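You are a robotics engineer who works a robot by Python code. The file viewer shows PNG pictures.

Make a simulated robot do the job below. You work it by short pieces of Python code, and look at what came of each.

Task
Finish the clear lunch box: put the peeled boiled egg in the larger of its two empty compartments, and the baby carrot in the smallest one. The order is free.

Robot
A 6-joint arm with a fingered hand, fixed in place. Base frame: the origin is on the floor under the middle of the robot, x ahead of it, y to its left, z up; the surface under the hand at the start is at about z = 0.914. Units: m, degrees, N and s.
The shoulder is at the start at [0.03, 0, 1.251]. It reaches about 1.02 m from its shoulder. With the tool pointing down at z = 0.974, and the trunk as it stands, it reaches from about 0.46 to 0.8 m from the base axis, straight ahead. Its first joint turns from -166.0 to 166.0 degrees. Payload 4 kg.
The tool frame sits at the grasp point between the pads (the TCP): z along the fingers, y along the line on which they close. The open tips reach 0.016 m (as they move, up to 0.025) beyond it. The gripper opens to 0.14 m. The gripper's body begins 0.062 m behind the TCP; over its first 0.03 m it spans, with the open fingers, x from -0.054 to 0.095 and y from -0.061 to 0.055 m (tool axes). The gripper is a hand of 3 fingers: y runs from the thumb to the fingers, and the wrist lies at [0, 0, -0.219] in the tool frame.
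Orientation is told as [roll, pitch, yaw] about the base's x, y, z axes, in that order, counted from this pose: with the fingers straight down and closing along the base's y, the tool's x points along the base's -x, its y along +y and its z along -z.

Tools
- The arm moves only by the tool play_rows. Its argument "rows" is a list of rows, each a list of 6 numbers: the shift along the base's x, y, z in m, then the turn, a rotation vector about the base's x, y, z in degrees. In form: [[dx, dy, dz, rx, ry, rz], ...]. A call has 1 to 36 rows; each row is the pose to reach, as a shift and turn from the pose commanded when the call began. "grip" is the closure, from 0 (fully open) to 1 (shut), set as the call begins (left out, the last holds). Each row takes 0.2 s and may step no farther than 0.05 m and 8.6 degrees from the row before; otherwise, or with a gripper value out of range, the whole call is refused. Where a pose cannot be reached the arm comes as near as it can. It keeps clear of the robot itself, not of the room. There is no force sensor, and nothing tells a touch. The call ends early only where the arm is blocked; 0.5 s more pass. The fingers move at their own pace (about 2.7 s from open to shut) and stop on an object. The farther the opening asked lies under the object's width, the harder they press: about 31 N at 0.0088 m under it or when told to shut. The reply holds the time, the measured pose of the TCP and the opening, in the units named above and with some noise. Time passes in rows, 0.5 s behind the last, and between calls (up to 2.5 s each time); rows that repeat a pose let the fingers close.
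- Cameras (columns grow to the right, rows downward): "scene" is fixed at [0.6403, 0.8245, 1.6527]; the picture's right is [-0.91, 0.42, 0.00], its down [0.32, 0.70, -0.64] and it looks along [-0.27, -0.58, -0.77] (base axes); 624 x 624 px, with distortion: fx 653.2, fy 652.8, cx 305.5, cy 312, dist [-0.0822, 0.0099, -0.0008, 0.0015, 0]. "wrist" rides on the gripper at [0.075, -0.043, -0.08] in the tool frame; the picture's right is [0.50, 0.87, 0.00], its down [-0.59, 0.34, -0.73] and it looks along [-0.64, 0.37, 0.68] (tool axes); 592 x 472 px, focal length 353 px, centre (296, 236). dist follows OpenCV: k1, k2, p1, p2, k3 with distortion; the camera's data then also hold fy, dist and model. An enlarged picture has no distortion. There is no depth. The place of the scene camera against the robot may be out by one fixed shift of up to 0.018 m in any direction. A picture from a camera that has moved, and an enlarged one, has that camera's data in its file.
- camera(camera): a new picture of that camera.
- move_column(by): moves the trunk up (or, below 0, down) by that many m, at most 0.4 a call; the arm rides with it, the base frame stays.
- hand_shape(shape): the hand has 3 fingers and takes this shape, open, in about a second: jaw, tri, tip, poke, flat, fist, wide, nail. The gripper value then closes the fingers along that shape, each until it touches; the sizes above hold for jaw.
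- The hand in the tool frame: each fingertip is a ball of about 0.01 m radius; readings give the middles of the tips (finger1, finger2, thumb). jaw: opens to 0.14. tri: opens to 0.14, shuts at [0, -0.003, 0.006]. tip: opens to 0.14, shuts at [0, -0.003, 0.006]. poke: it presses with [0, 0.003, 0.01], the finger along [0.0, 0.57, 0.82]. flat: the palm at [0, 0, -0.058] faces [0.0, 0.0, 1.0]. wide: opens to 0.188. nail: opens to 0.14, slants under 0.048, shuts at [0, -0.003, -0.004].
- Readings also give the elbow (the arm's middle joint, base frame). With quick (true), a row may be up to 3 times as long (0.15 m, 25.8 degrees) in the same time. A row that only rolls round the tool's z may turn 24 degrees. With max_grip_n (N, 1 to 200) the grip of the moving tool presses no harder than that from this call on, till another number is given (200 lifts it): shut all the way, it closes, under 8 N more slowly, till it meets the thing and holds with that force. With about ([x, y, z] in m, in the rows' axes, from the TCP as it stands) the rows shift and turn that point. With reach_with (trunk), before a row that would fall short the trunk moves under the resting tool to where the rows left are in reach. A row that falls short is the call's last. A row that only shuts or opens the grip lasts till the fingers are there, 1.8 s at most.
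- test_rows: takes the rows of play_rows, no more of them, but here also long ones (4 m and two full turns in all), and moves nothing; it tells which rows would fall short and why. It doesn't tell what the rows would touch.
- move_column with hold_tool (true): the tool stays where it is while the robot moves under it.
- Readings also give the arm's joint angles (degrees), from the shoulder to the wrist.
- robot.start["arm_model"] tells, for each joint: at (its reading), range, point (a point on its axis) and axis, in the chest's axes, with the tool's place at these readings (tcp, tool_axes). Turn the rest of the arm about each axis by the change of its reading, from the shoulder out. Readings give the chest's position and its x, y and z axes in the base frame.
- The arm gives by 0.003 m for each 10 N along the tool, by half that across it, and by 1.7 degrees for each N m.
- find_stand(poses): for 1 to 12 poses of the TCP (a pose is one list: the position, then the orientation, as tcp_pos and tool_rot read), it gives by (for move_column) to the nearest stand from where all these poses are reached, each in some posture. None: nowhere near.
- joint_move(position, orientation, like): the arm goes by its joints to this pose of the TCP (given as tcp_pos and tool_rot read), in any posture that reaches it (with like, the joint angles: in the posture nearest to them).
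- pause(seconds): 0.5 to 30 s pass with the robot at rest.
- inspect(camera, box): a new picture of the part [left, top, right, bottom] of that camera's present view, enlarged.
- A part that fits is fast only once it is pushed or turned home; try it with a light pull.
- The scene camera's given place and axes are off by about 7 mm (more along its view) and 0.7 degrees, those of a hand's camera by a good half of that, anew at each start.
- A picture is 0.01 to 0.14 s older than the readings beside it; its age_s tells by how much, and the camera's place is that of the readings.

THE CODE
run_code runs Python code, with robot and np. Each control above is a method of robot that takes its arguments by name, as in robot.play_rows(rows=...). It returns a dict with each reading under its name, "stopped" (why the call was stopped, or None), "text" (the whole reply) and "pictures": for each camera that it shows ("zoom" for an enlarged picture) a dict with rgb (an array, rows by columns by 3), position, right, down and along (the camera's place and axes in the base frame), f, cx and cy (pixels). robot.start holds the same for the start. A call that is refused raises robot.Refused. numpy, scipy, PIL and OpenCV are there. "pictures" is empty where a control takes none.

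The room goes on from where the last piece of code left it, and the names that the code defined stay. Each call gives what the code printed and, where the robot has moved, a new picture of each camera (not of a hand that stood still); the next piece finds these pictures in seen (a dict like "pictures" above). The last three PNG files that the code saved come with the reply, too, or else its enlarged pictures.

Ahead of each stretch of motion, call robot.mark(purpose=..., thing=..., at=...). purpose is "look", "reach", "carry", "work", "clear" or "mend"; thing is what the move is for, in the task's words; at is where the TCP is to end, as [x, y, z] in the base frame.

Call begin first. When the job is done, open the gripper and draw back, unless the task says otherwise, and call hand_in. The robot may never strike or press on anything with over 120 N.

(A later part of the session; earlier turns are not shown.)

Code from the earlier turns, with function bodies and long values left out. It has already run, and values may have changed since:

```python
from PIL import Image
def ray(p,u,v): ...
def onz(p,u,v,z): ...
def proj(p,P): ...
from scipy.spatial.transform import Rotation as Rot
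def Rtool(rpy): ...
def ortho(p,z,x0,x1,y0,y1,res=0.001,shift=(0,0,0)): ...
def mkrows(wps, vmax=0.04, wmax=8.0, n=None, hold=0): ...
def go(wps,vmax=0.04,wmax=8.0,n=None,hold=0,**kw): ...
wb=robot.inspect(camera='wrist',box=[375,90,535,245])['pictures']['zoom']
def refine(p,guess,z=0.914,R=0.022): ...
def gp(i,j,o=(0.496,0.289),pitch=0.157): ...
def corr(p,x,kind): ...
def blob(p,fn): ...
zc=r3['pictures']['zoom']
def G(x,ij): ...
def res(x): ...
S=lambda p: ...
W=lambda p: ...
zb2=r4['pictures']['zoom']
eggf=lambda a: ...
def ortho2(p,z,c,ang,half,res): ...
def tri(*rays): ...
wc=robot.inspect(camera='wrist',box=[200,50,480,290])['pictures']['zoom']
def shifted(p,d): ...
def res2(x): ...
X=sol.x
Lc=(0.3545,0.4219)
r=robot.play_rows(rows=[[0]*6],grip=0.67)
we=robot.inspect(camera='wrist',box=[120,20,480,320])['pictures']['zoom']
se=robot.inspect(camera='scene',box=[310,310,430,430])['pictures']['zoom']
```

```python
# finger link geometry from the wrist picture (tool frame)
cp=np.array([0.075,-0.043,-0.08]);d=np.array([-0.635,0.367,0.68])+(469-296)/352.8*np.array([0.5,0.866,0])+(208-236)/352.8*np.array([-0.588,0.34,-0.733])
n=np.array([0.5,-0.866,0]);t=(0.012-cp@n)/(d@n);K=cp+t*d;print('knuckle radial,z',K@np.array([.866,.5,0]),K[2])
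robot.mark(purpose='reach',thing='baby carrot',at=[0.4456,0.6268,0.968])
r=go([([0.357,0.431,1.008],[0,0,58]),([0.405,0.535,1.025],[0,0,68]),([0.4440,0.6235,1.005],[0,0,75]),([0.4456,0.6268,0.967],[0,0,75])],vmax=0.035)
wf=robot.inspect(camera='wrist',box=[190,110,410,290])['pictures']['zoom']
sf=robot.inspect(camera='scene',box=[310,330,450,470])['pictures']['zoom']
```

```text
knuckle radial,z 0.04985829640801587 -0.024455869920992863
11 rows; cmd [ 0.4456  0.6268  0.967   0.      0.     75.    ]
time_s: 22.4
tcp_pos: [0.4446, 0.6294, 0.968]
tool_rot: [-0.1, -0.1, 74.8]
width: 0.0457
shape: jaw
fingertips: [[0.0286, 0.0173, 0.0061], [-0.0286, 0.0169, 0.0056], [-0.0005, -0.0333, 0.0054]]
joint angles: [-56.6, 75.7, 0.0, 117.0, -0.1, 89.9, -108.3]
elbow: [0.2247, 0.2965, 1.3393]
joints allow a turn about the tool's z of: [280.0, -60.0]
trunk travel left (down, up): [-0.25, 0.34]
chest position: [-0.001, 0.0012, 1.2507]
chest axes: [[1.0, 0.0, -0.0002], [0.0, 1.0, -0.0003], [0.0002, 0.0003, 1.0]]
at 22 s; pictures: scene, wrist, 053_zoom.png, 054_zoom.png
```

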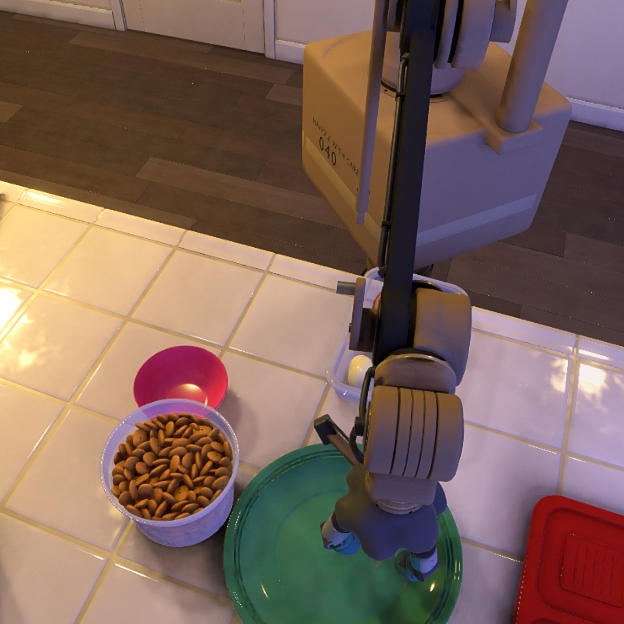

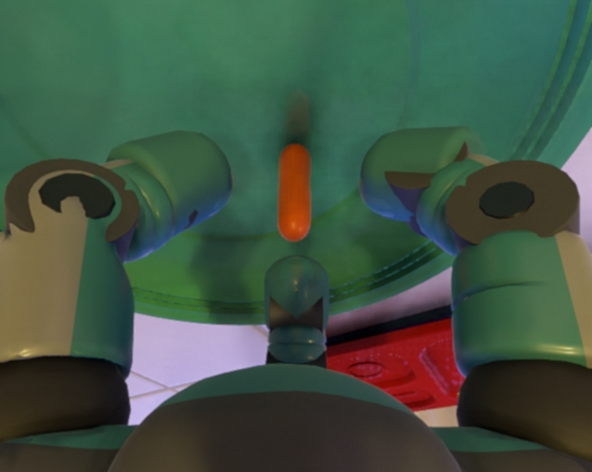

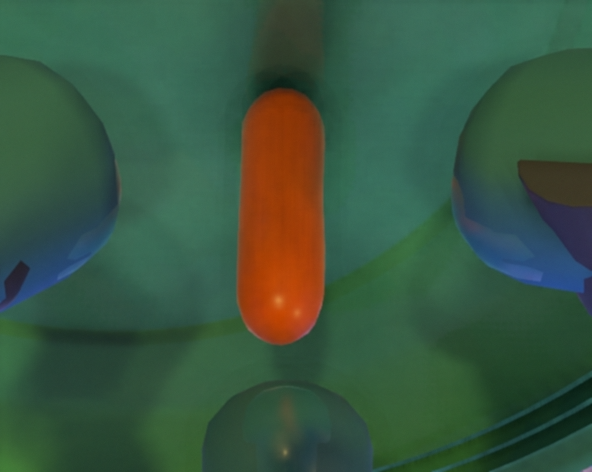

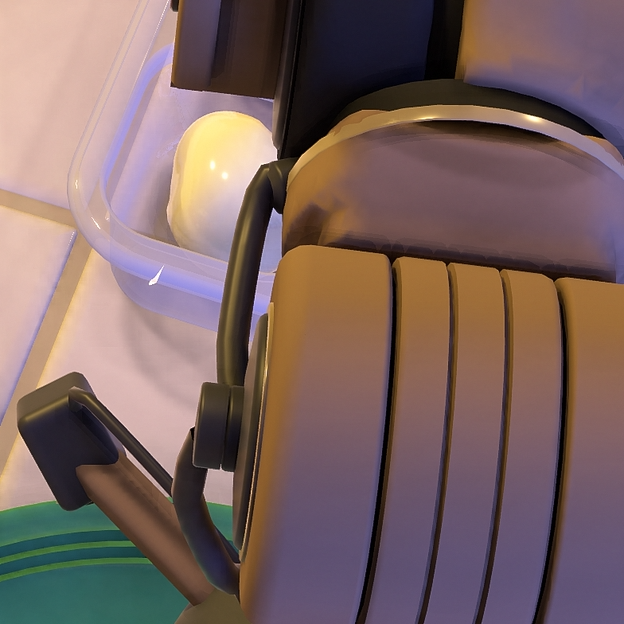

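```python
print(onz(W(wf),281,303,0.9644),onz(W(wf),283,128,0.9274),wf['position'])
print(tri(ray(W(wf),281,303),ray(S(zc),309,276),ray(shifted(W(wc),X[33:36]),415,425)))
print('tcp from cam',wf['position']-Rtool(r['tool_rot'])@np.array([0.075,-0.043,-0.08]),r['tcp_pos'])
```

```text
[0.4455 0.628  0.9644] [0.4458 0.6273 0.9274] [0.4664 0.545  1.0486]
[0.4458 0.6268 0.9649]
tcp from cam [0.4447 0.6287 0.9687] [0.4446, 0.6294, 0.968]
at 22 s; pictures: none, as the robot has not moved
```

```python
r=robot.play_rows(rows=[[0]*6],grip=1,max_grip_n=3);print(r['text'])
wf=robot.inspect(camera='wrist',box=[190,110,410,290])['pictures']['zoom']
```

```text
time_s: 24.3
tcp_pos: [0.4447, 0.6294, 0.9681]
tool_rot: [-0.1, -0.1, 74.8]
width: 0.011
shape: jaw
fingertips: [[0.0134, 0.0084, 0.0075], [-0.0141, 0.0077, 0.0074], [0.0001, -0.0121, 0.0051]]
joint angles: [-56.6, 75.7, 0.0, 117.0, -0.1, 89.9, -108.3]
elbow: [0.2255, 0.2959, 1.3388]
joints allow a turn about the tool's z of: [280.0, -60.0]
trunk travel left (down, up): [-0.25, 0.34]
chest position: [-0.0009, 0.0013, 1.2507]
chest axes: [[1.0, 0.0, -0.0003], [0.0, 1.0, -0.0004], [0.0003, 0.0004, 1.0]]
at 24 s; pictures: scene, wrist, 057_zoom.png
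```

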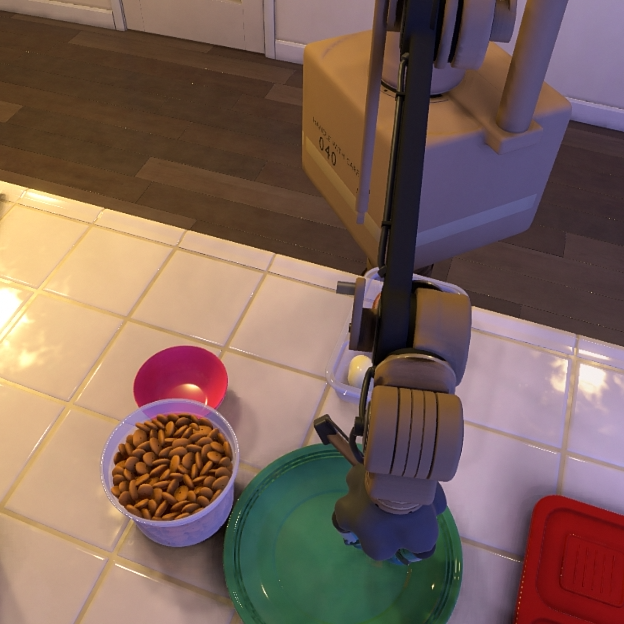

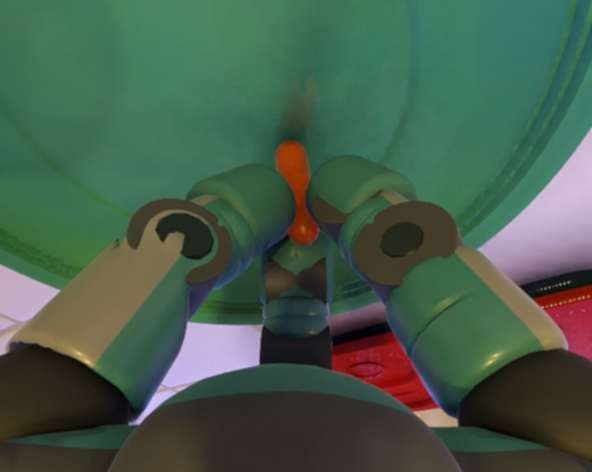

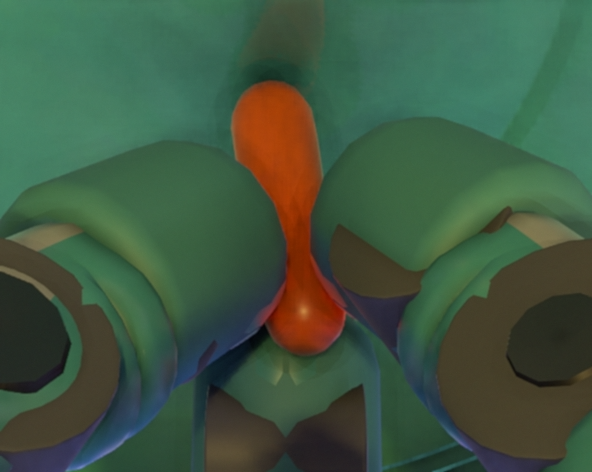

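```python
Sc=np.array([0.3059,0.4712]);ax=np.array([0.7071,0.7071])
def lean(a,yaw=75): return (Rot.from_rotvec(np.radians(a)*np.array([0.7071,-0.7071,0]))*Rot.from_euler('z',yaw,degrees=True)).as_euler('xyz',degrees=True)
tgt=Sc+0.003*ax
robot.mark(purpose='carry',thing='baby carrot',at=[float(tgt[0]),float(tgt[1]),0.975])
wps=[([0.4440,0.6250,0.995],[0,0,75]),([0.39,0.565,1.035],lean(6)),([tgt[0]+0.008,tgt[1]+0.008,1.03],lean(14)),([tgt[0],tgt[1],1.012],lean(15))]
print(robot.test_rows(rows=mkrows(wps,0.03)[0])['text'])
r=go(wps,vmax=0.03)
wg=robot.inspect(camera='wrist',box=[130,0,470,290])['pictures']['zoom']
sg=robot.inspect(camera='scene',box=[345,310,465,430])['pictures']['zoom']
```

```text
every row is in reach
fingertips at the last pose, as now bent (base frame): [[0.298, 0.465, 1.002], [0.304, 0.49, 1.008], [0.319, 0.471, 1.01]]
11 rows; cmd [  0.308    0.4733   1.012   -7.6307 -12.9524  75.8675]
time_s: 27.0
tcp_pos: [0.3057, 0.4736, 1.0149]
tool_rot: [-7.6, -12.9, 76.0]
width: 0.0111
shape: jaw
fingertips: [[0.0126, 0.008, 0.0078], [-0.0141, 0.0077, 0.0074], [0.0001, -0.0121, 0.0051]]
joint angles: [-61.5, 41.0, 0.0, 152.6, -4.3, 75.7, -103.2]
elbow: [0.144, 0.2081, 1.5244]
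joints allow a turn about the tool's z of: [270.0, -70.0]
trunk travel left (down, up): [-0.25, 0.34]
chest position: [-0.001, 0.0012, 1.2507]
chest axes: [[1.0, 0.0, -0.0002], [0.0, 1.0, -0.0003], [0.0002, 0.0003, 1.0]]
at 27 s; pictures: scene, wrist, 061_zoom.png, 062_zoom.png
```

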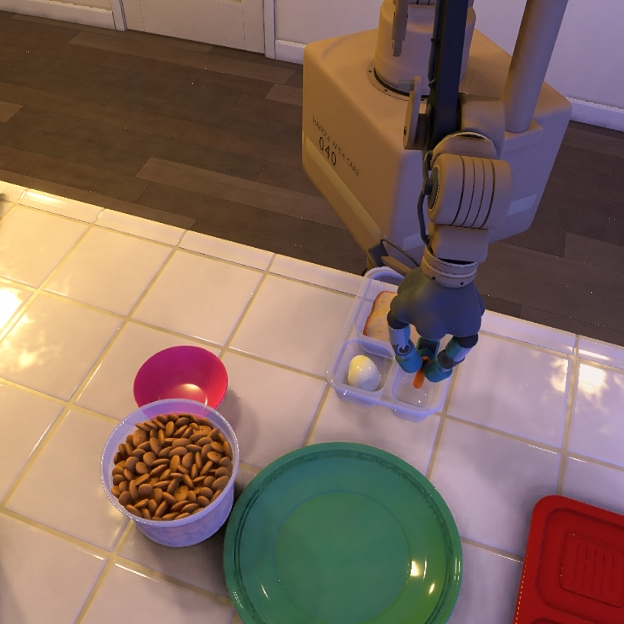

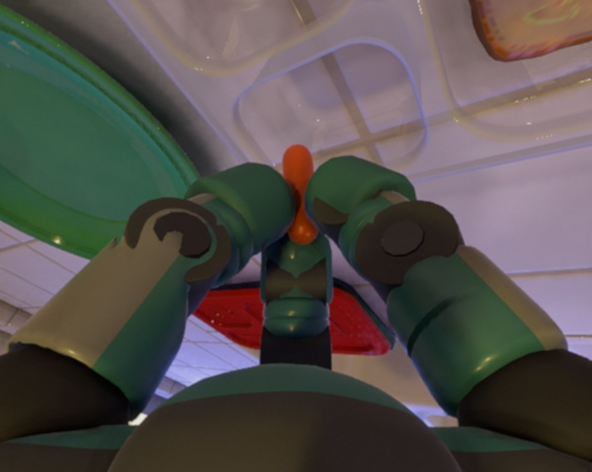

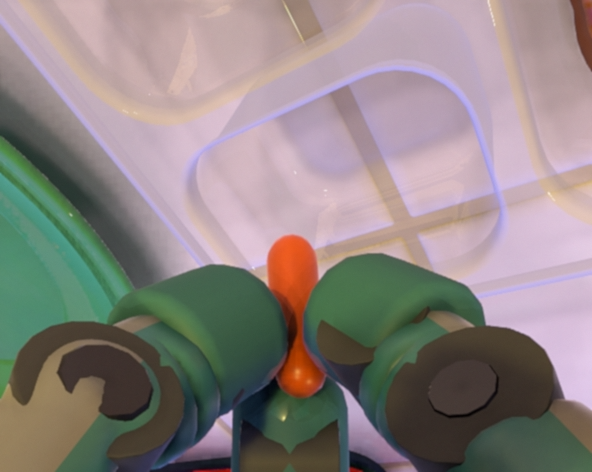

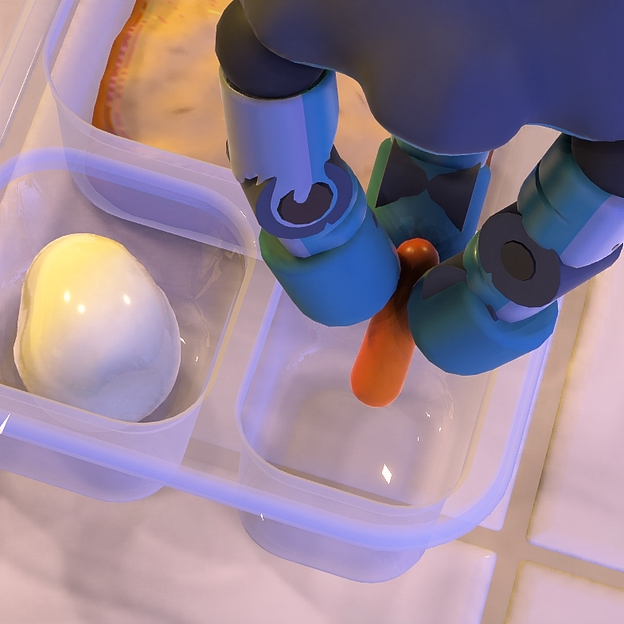

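```python
cb=tri(ray(W(wg),293,259),ray(S(sg),376,381));ct=tri(ray(W(wg),301,374),ray(S(sg),417,260))
uv=lambda P:np.array([(P[:2]-Sc)@np.array([.7071,-.7071]),(P[:2]-Sc)@ax,P[2]])
print('bottom',cb,uv(cb),'top',ct,uv(ct),'tcp',uv(np.array(r['tcp_pos'])))
for t in r['fingertips']: print(uv(np.array(r['tcp_pos'])+Rtool(r['tool_rot'])@np.array(t)))
Image.fromarray(np.hstack([ortho2(S(sg),0.961,Sc,-45,0.06,0.0002),ortho2(W(wg),0.961,Sc,-45,0.06,0.0002)])).save('o.png')
```

```text
bottom [0.3128 0.4799 0.9738] [-0.0013  0.0111  0.9738] top [0.3041 0.4738 1.0109] [-0.0031  0.0005  1.0109] tcp [-0.0018  0.0016  1.0149]
[-0.0024 -0.0108  1.0035]
[-0.0156  0.0115  1.0099]
[0.0087 0.0087 1.0115]
at 27 s; pictures: o.png
```

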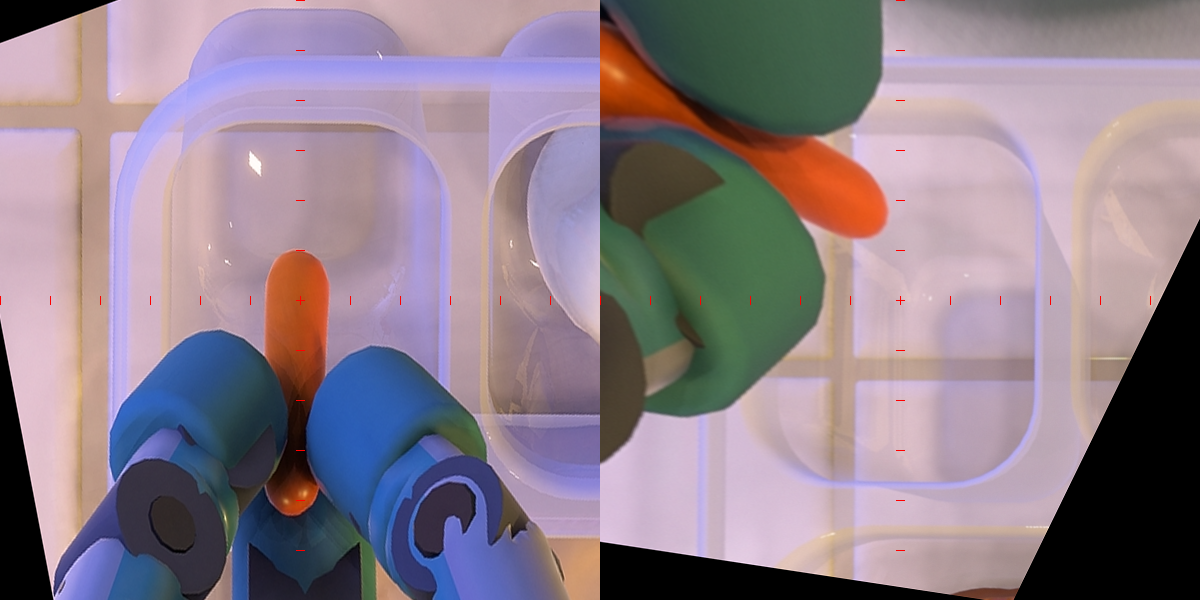

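```python
r=go([([0.3105,0.4730,0.9735],lean(15))],n=4)
wh=robot.inspect(camera='wrist',box=[130,0,470,290])['pictures']['zoom']
robot.mark(purpose='clear',thing='baby carrot',at=[0.3105,0.473,0.975])
r=robot.play_rows(rows=[[0]*6],grip=0.85);print(r['text'])
wg=robot.inspect(camera='wrist',box=[130,0,470,290])['pictures']['zoom']
sg=robot.inspect(camera='scene',box=[345,310,465,430])['pictures']['zoom']
```

```text
4 rows; cmd [  0.3105   0.473    0.9735  -7.6307 -12.9524  75.8675]
time_s: 28.3
tcp_pos: [0.3094, 0.4731, 0.9759]
tool_rot: [-7.6, -12.8, 76.0]
width: 0.0107
shape: jaw
fingertips: [[0.0121, 0.0076, 0.0084], [-0.0141, 0.0077, 0.0074], [0.0001, -0.0121, 0.0051]]
joint angles: [-61.1, 47.2, 0.0, 157.6, -4.2, 75.7, -103.6]
elbow: [0.1576, 0.2336, 1.4992]
joints allow a turn about the tool's z of: [270.0, -60.0]
trunk travel left (down, up): [-0.25, 0.34]
chest position: [-0.0011, 0.0012, 1.2507]
chest axes: [[1.0, 0.0, -0.0001], [0.0, 1.0, -0.0003], [0.0001, 0.0003, 1.0]]
time_s: 29.8
tcp_pos: [0.3096, 0.4735, 0.9758]
tool_rot: [-7.6, -12.7, 76.0]
width: 0.0223
shape: jaw
fingertips: [[0.0176, 0.0106, 0.0051], [-0.0178, 0.0104, 0.0057], [-0.0003, -0.0208, 0.0057]]
joint angles: [-61.1, 47.3, 0.0, 157.5, -4.1, 75.8, -103.6]
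elbow: [0.1576, 0.2336, 1.4992]
joints allow a turn about the tool's z of: [270.0, -60.0]
trunk travel left (down, up): [-0.25, 0.34]
chest position: [-0.001, 0.0012, 1.2507]
chest axes: [[1.0, 0.0, -0.0002], [0.0, 1.0, -0.0003], [0.0002, 0.0003, 1.0]]
at 30 s; pictures: scene, wrist, 065_zoom.png, 067_zoom.png, 068_zoom.png
```

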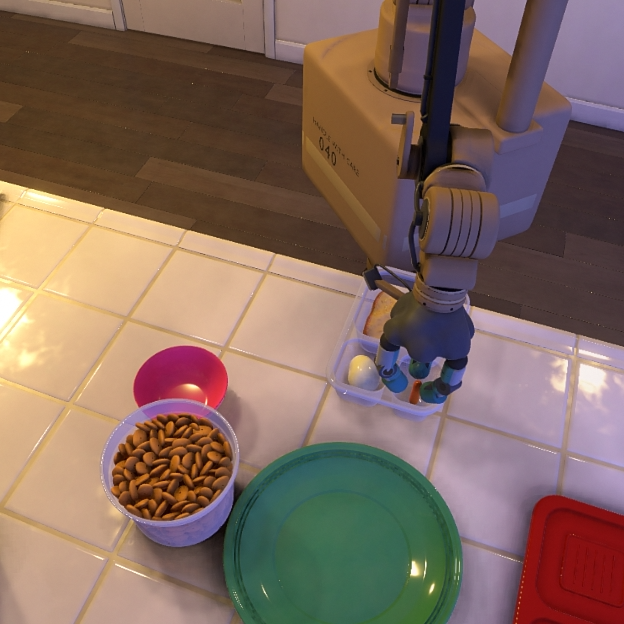

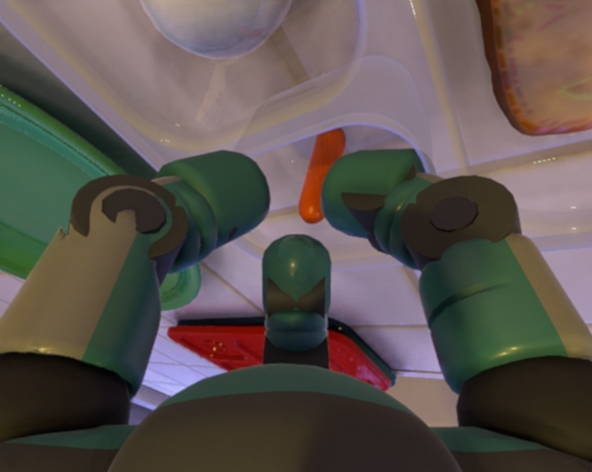

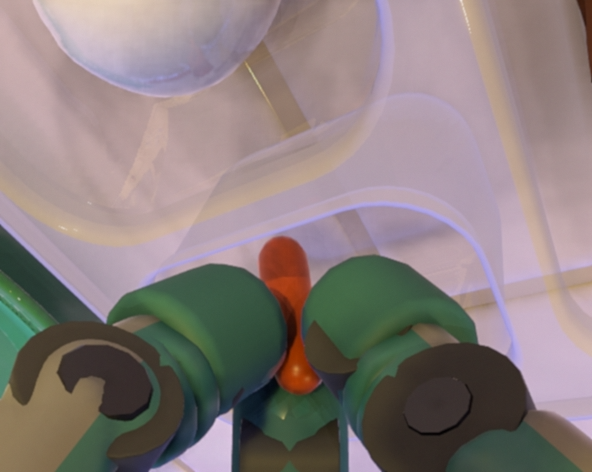

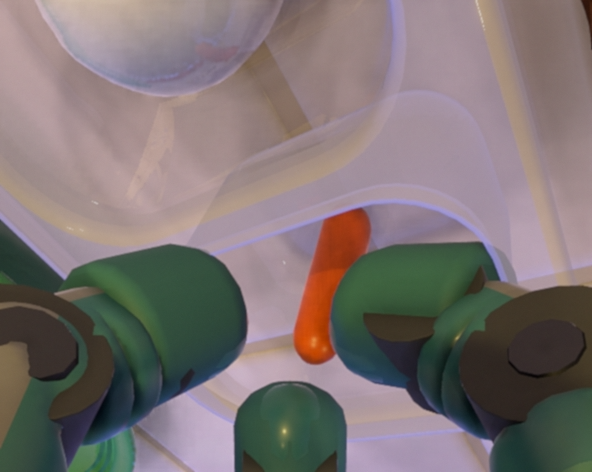

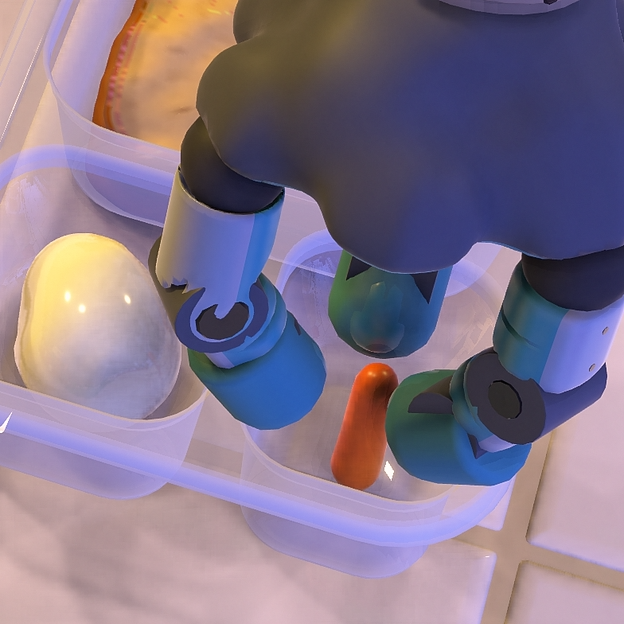

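```python
wg2=robot.inspect(camera='wrist',box=[130,0,470,290])['pictures']['zoom']
sg2=robot.inspect(camera='scene',box=[345,310,465,430])['pictures']['zoom']
cb=tri(ray(W(wg),346,230),ray(S(sg),356,464));ct=tri(ray(W(wg),315,344),ray(S(sg),377,383))
print('bottom',uv(cb),'top',uv(ct),np.linalg.norm(ct-cb))
for t in r['fingertips']: print(uv(np.array(r['tcp_pos'])+Rtool(r['tool_rot'])@np.array(t)))
```

```text
bottom [-0.0015  0.0035  0.9251] top [-0.0015  0.004   0.9629] 0.03780559304916695
[ 0.0007 -0.0143  0.9656]
[-0.0169  0.0155  0.9729]
[0.0188 0.016  0.973 ]
at 30 s; pictures: 070_zoom.png, 071_zoom.png
```

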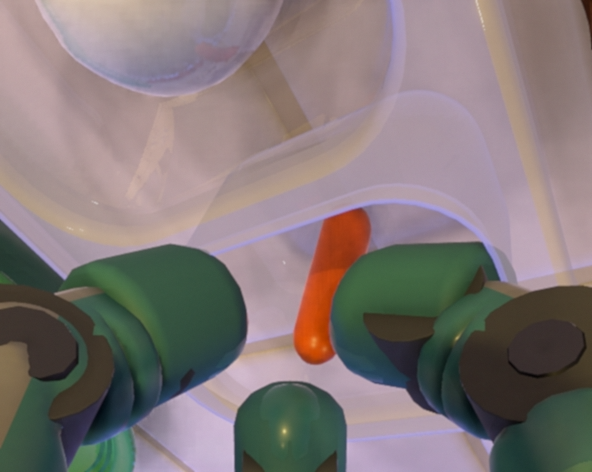

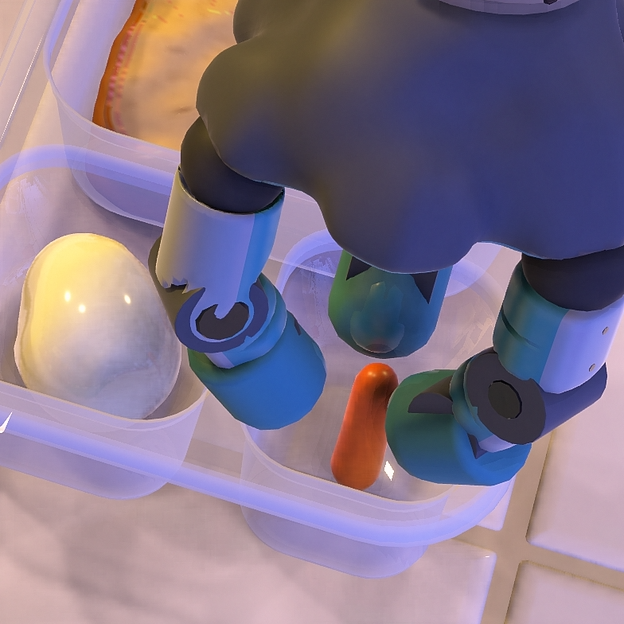

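```python
robot.mark(purpose='clear',thing='baby carrot',at=[0.32,0.44,1.13])
r=go([([0.3095,0.4720,1.01],lean(15))],n=3)
r=go([([0.32,0.44,1.13],[0,0,75])],grip=0,max_grip_n=200,n=9)
sz=robot.inspect(camera='scene',box=[315,260,485,430])['pictures']['zoom']
wz=robot.inspect(camera='wrist',box=[130,0,470,290])['pictures']['zoom']
```

```text
3 rows; cmd [  0.3095   0.472    1.01    -7.6307 -12.9524  75.8675]
time_s: 30.9
tcp_pos: [0.3086, 0.4733, 1.0093]
tool_rot: [-7.5, -12.8, 76.0]
width: 0.0223
shape: jaw
fingertips: [[0.0175, 0.0117, 0.0064], [-0.0178, 0.0104, 0.0057], [-0.0003, -0.0208, 0.0057]]
joint angles: [-61.0, 41.8, 0.0, 153.2, -4.2, 75.8, -103.6]
elbow: [0.1478, 0.2141, 1.52]
joints allow a turn about the tool's z of: [270.0, -60.0]
trunk travel left (down, up): [-0.25, 0.34]
chest position: [-0.0009, 0.0013, 1.2507]
chest axes: [[1.0, 0.0, -0.0002], [0.0, 1.0, -0.0004], [0.0002, 0.0004, 1.0]]
9 rows; cmd [ 0.32  0.44  1.13  0.    0.   75.  ]
time_s: 33.1
tcp_pos: [0.3191, 0.4405, 1.1314]
tool_rot: [-0.3, -0.1, 75.2]
width: 0.1396
shape: jaw
fingertips: [[0.0709, 0.0424, 0.0053], [-0.0698, 0.0392, 0.0057], [-0.0005, -0.0807, 0.006]]
joint angles: [-56.8, 28.3, 0.0, 130.9, -0.2, 89.9, -108.4]
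elbow: [0.1257, 0.1459, 1.5692]
joints allow a turn about the tool's z of: [280.0, -60.0]
trunk travel left (down, up): [-0.25, 0.34]
chest position: [-0.0009, 0.0011, 1.2507]
chest axes: [[1.0, 0.0, -0.0003], [0.0, 1.0, -0.0002], [0.0003, 0.0002, 1.0]]
at 33 s; pictures: scene, wrist, 074_zoom.png, 075_zoom.png
```

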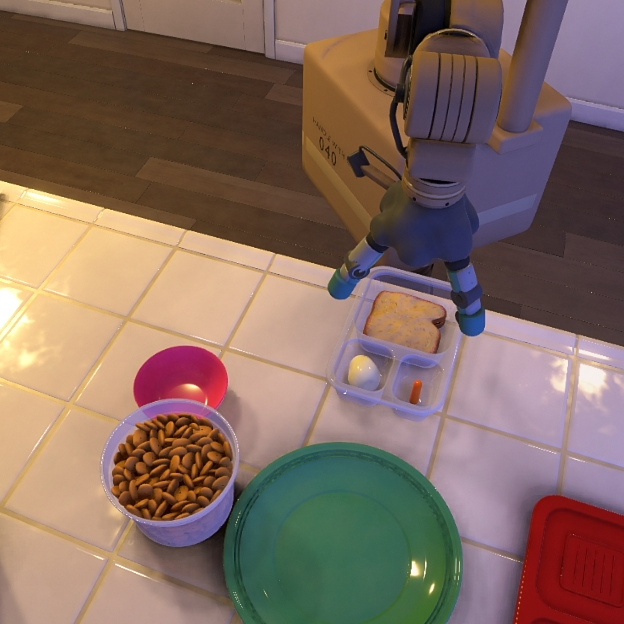

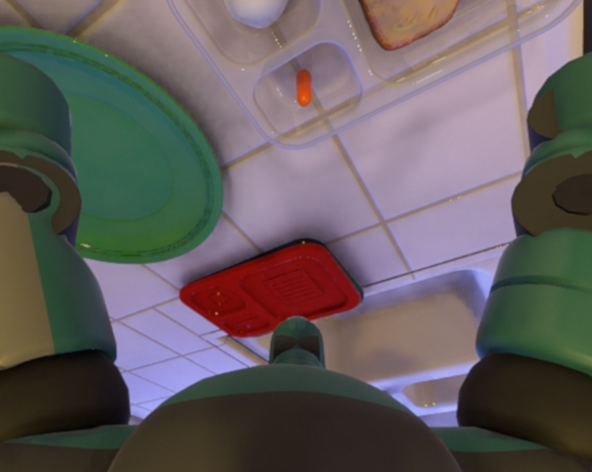

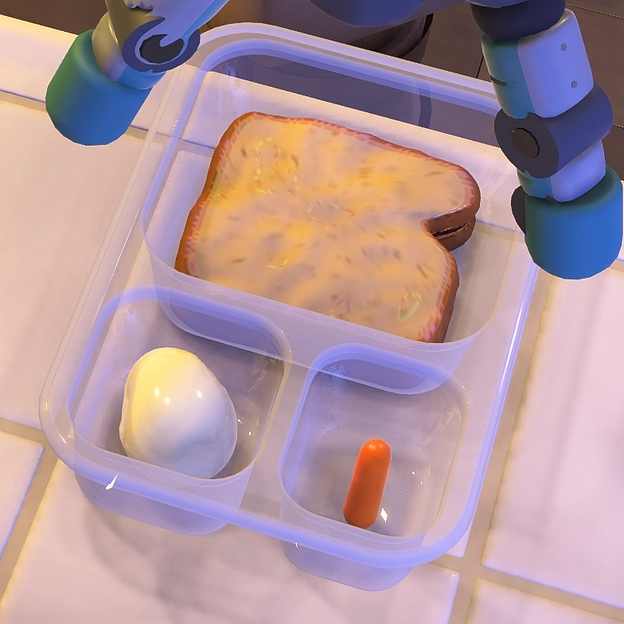

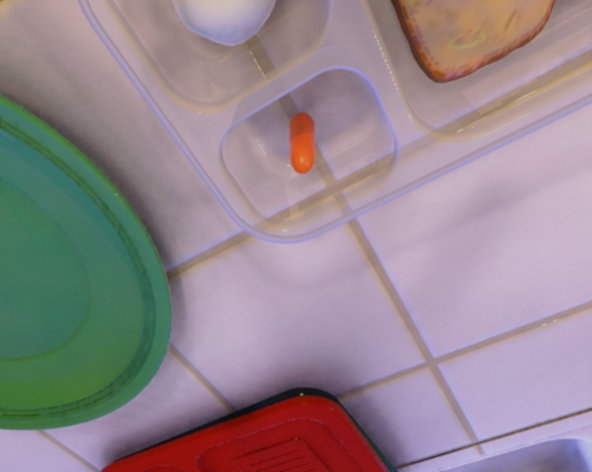

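Request:
hand_in()

```text
Handed in.
```

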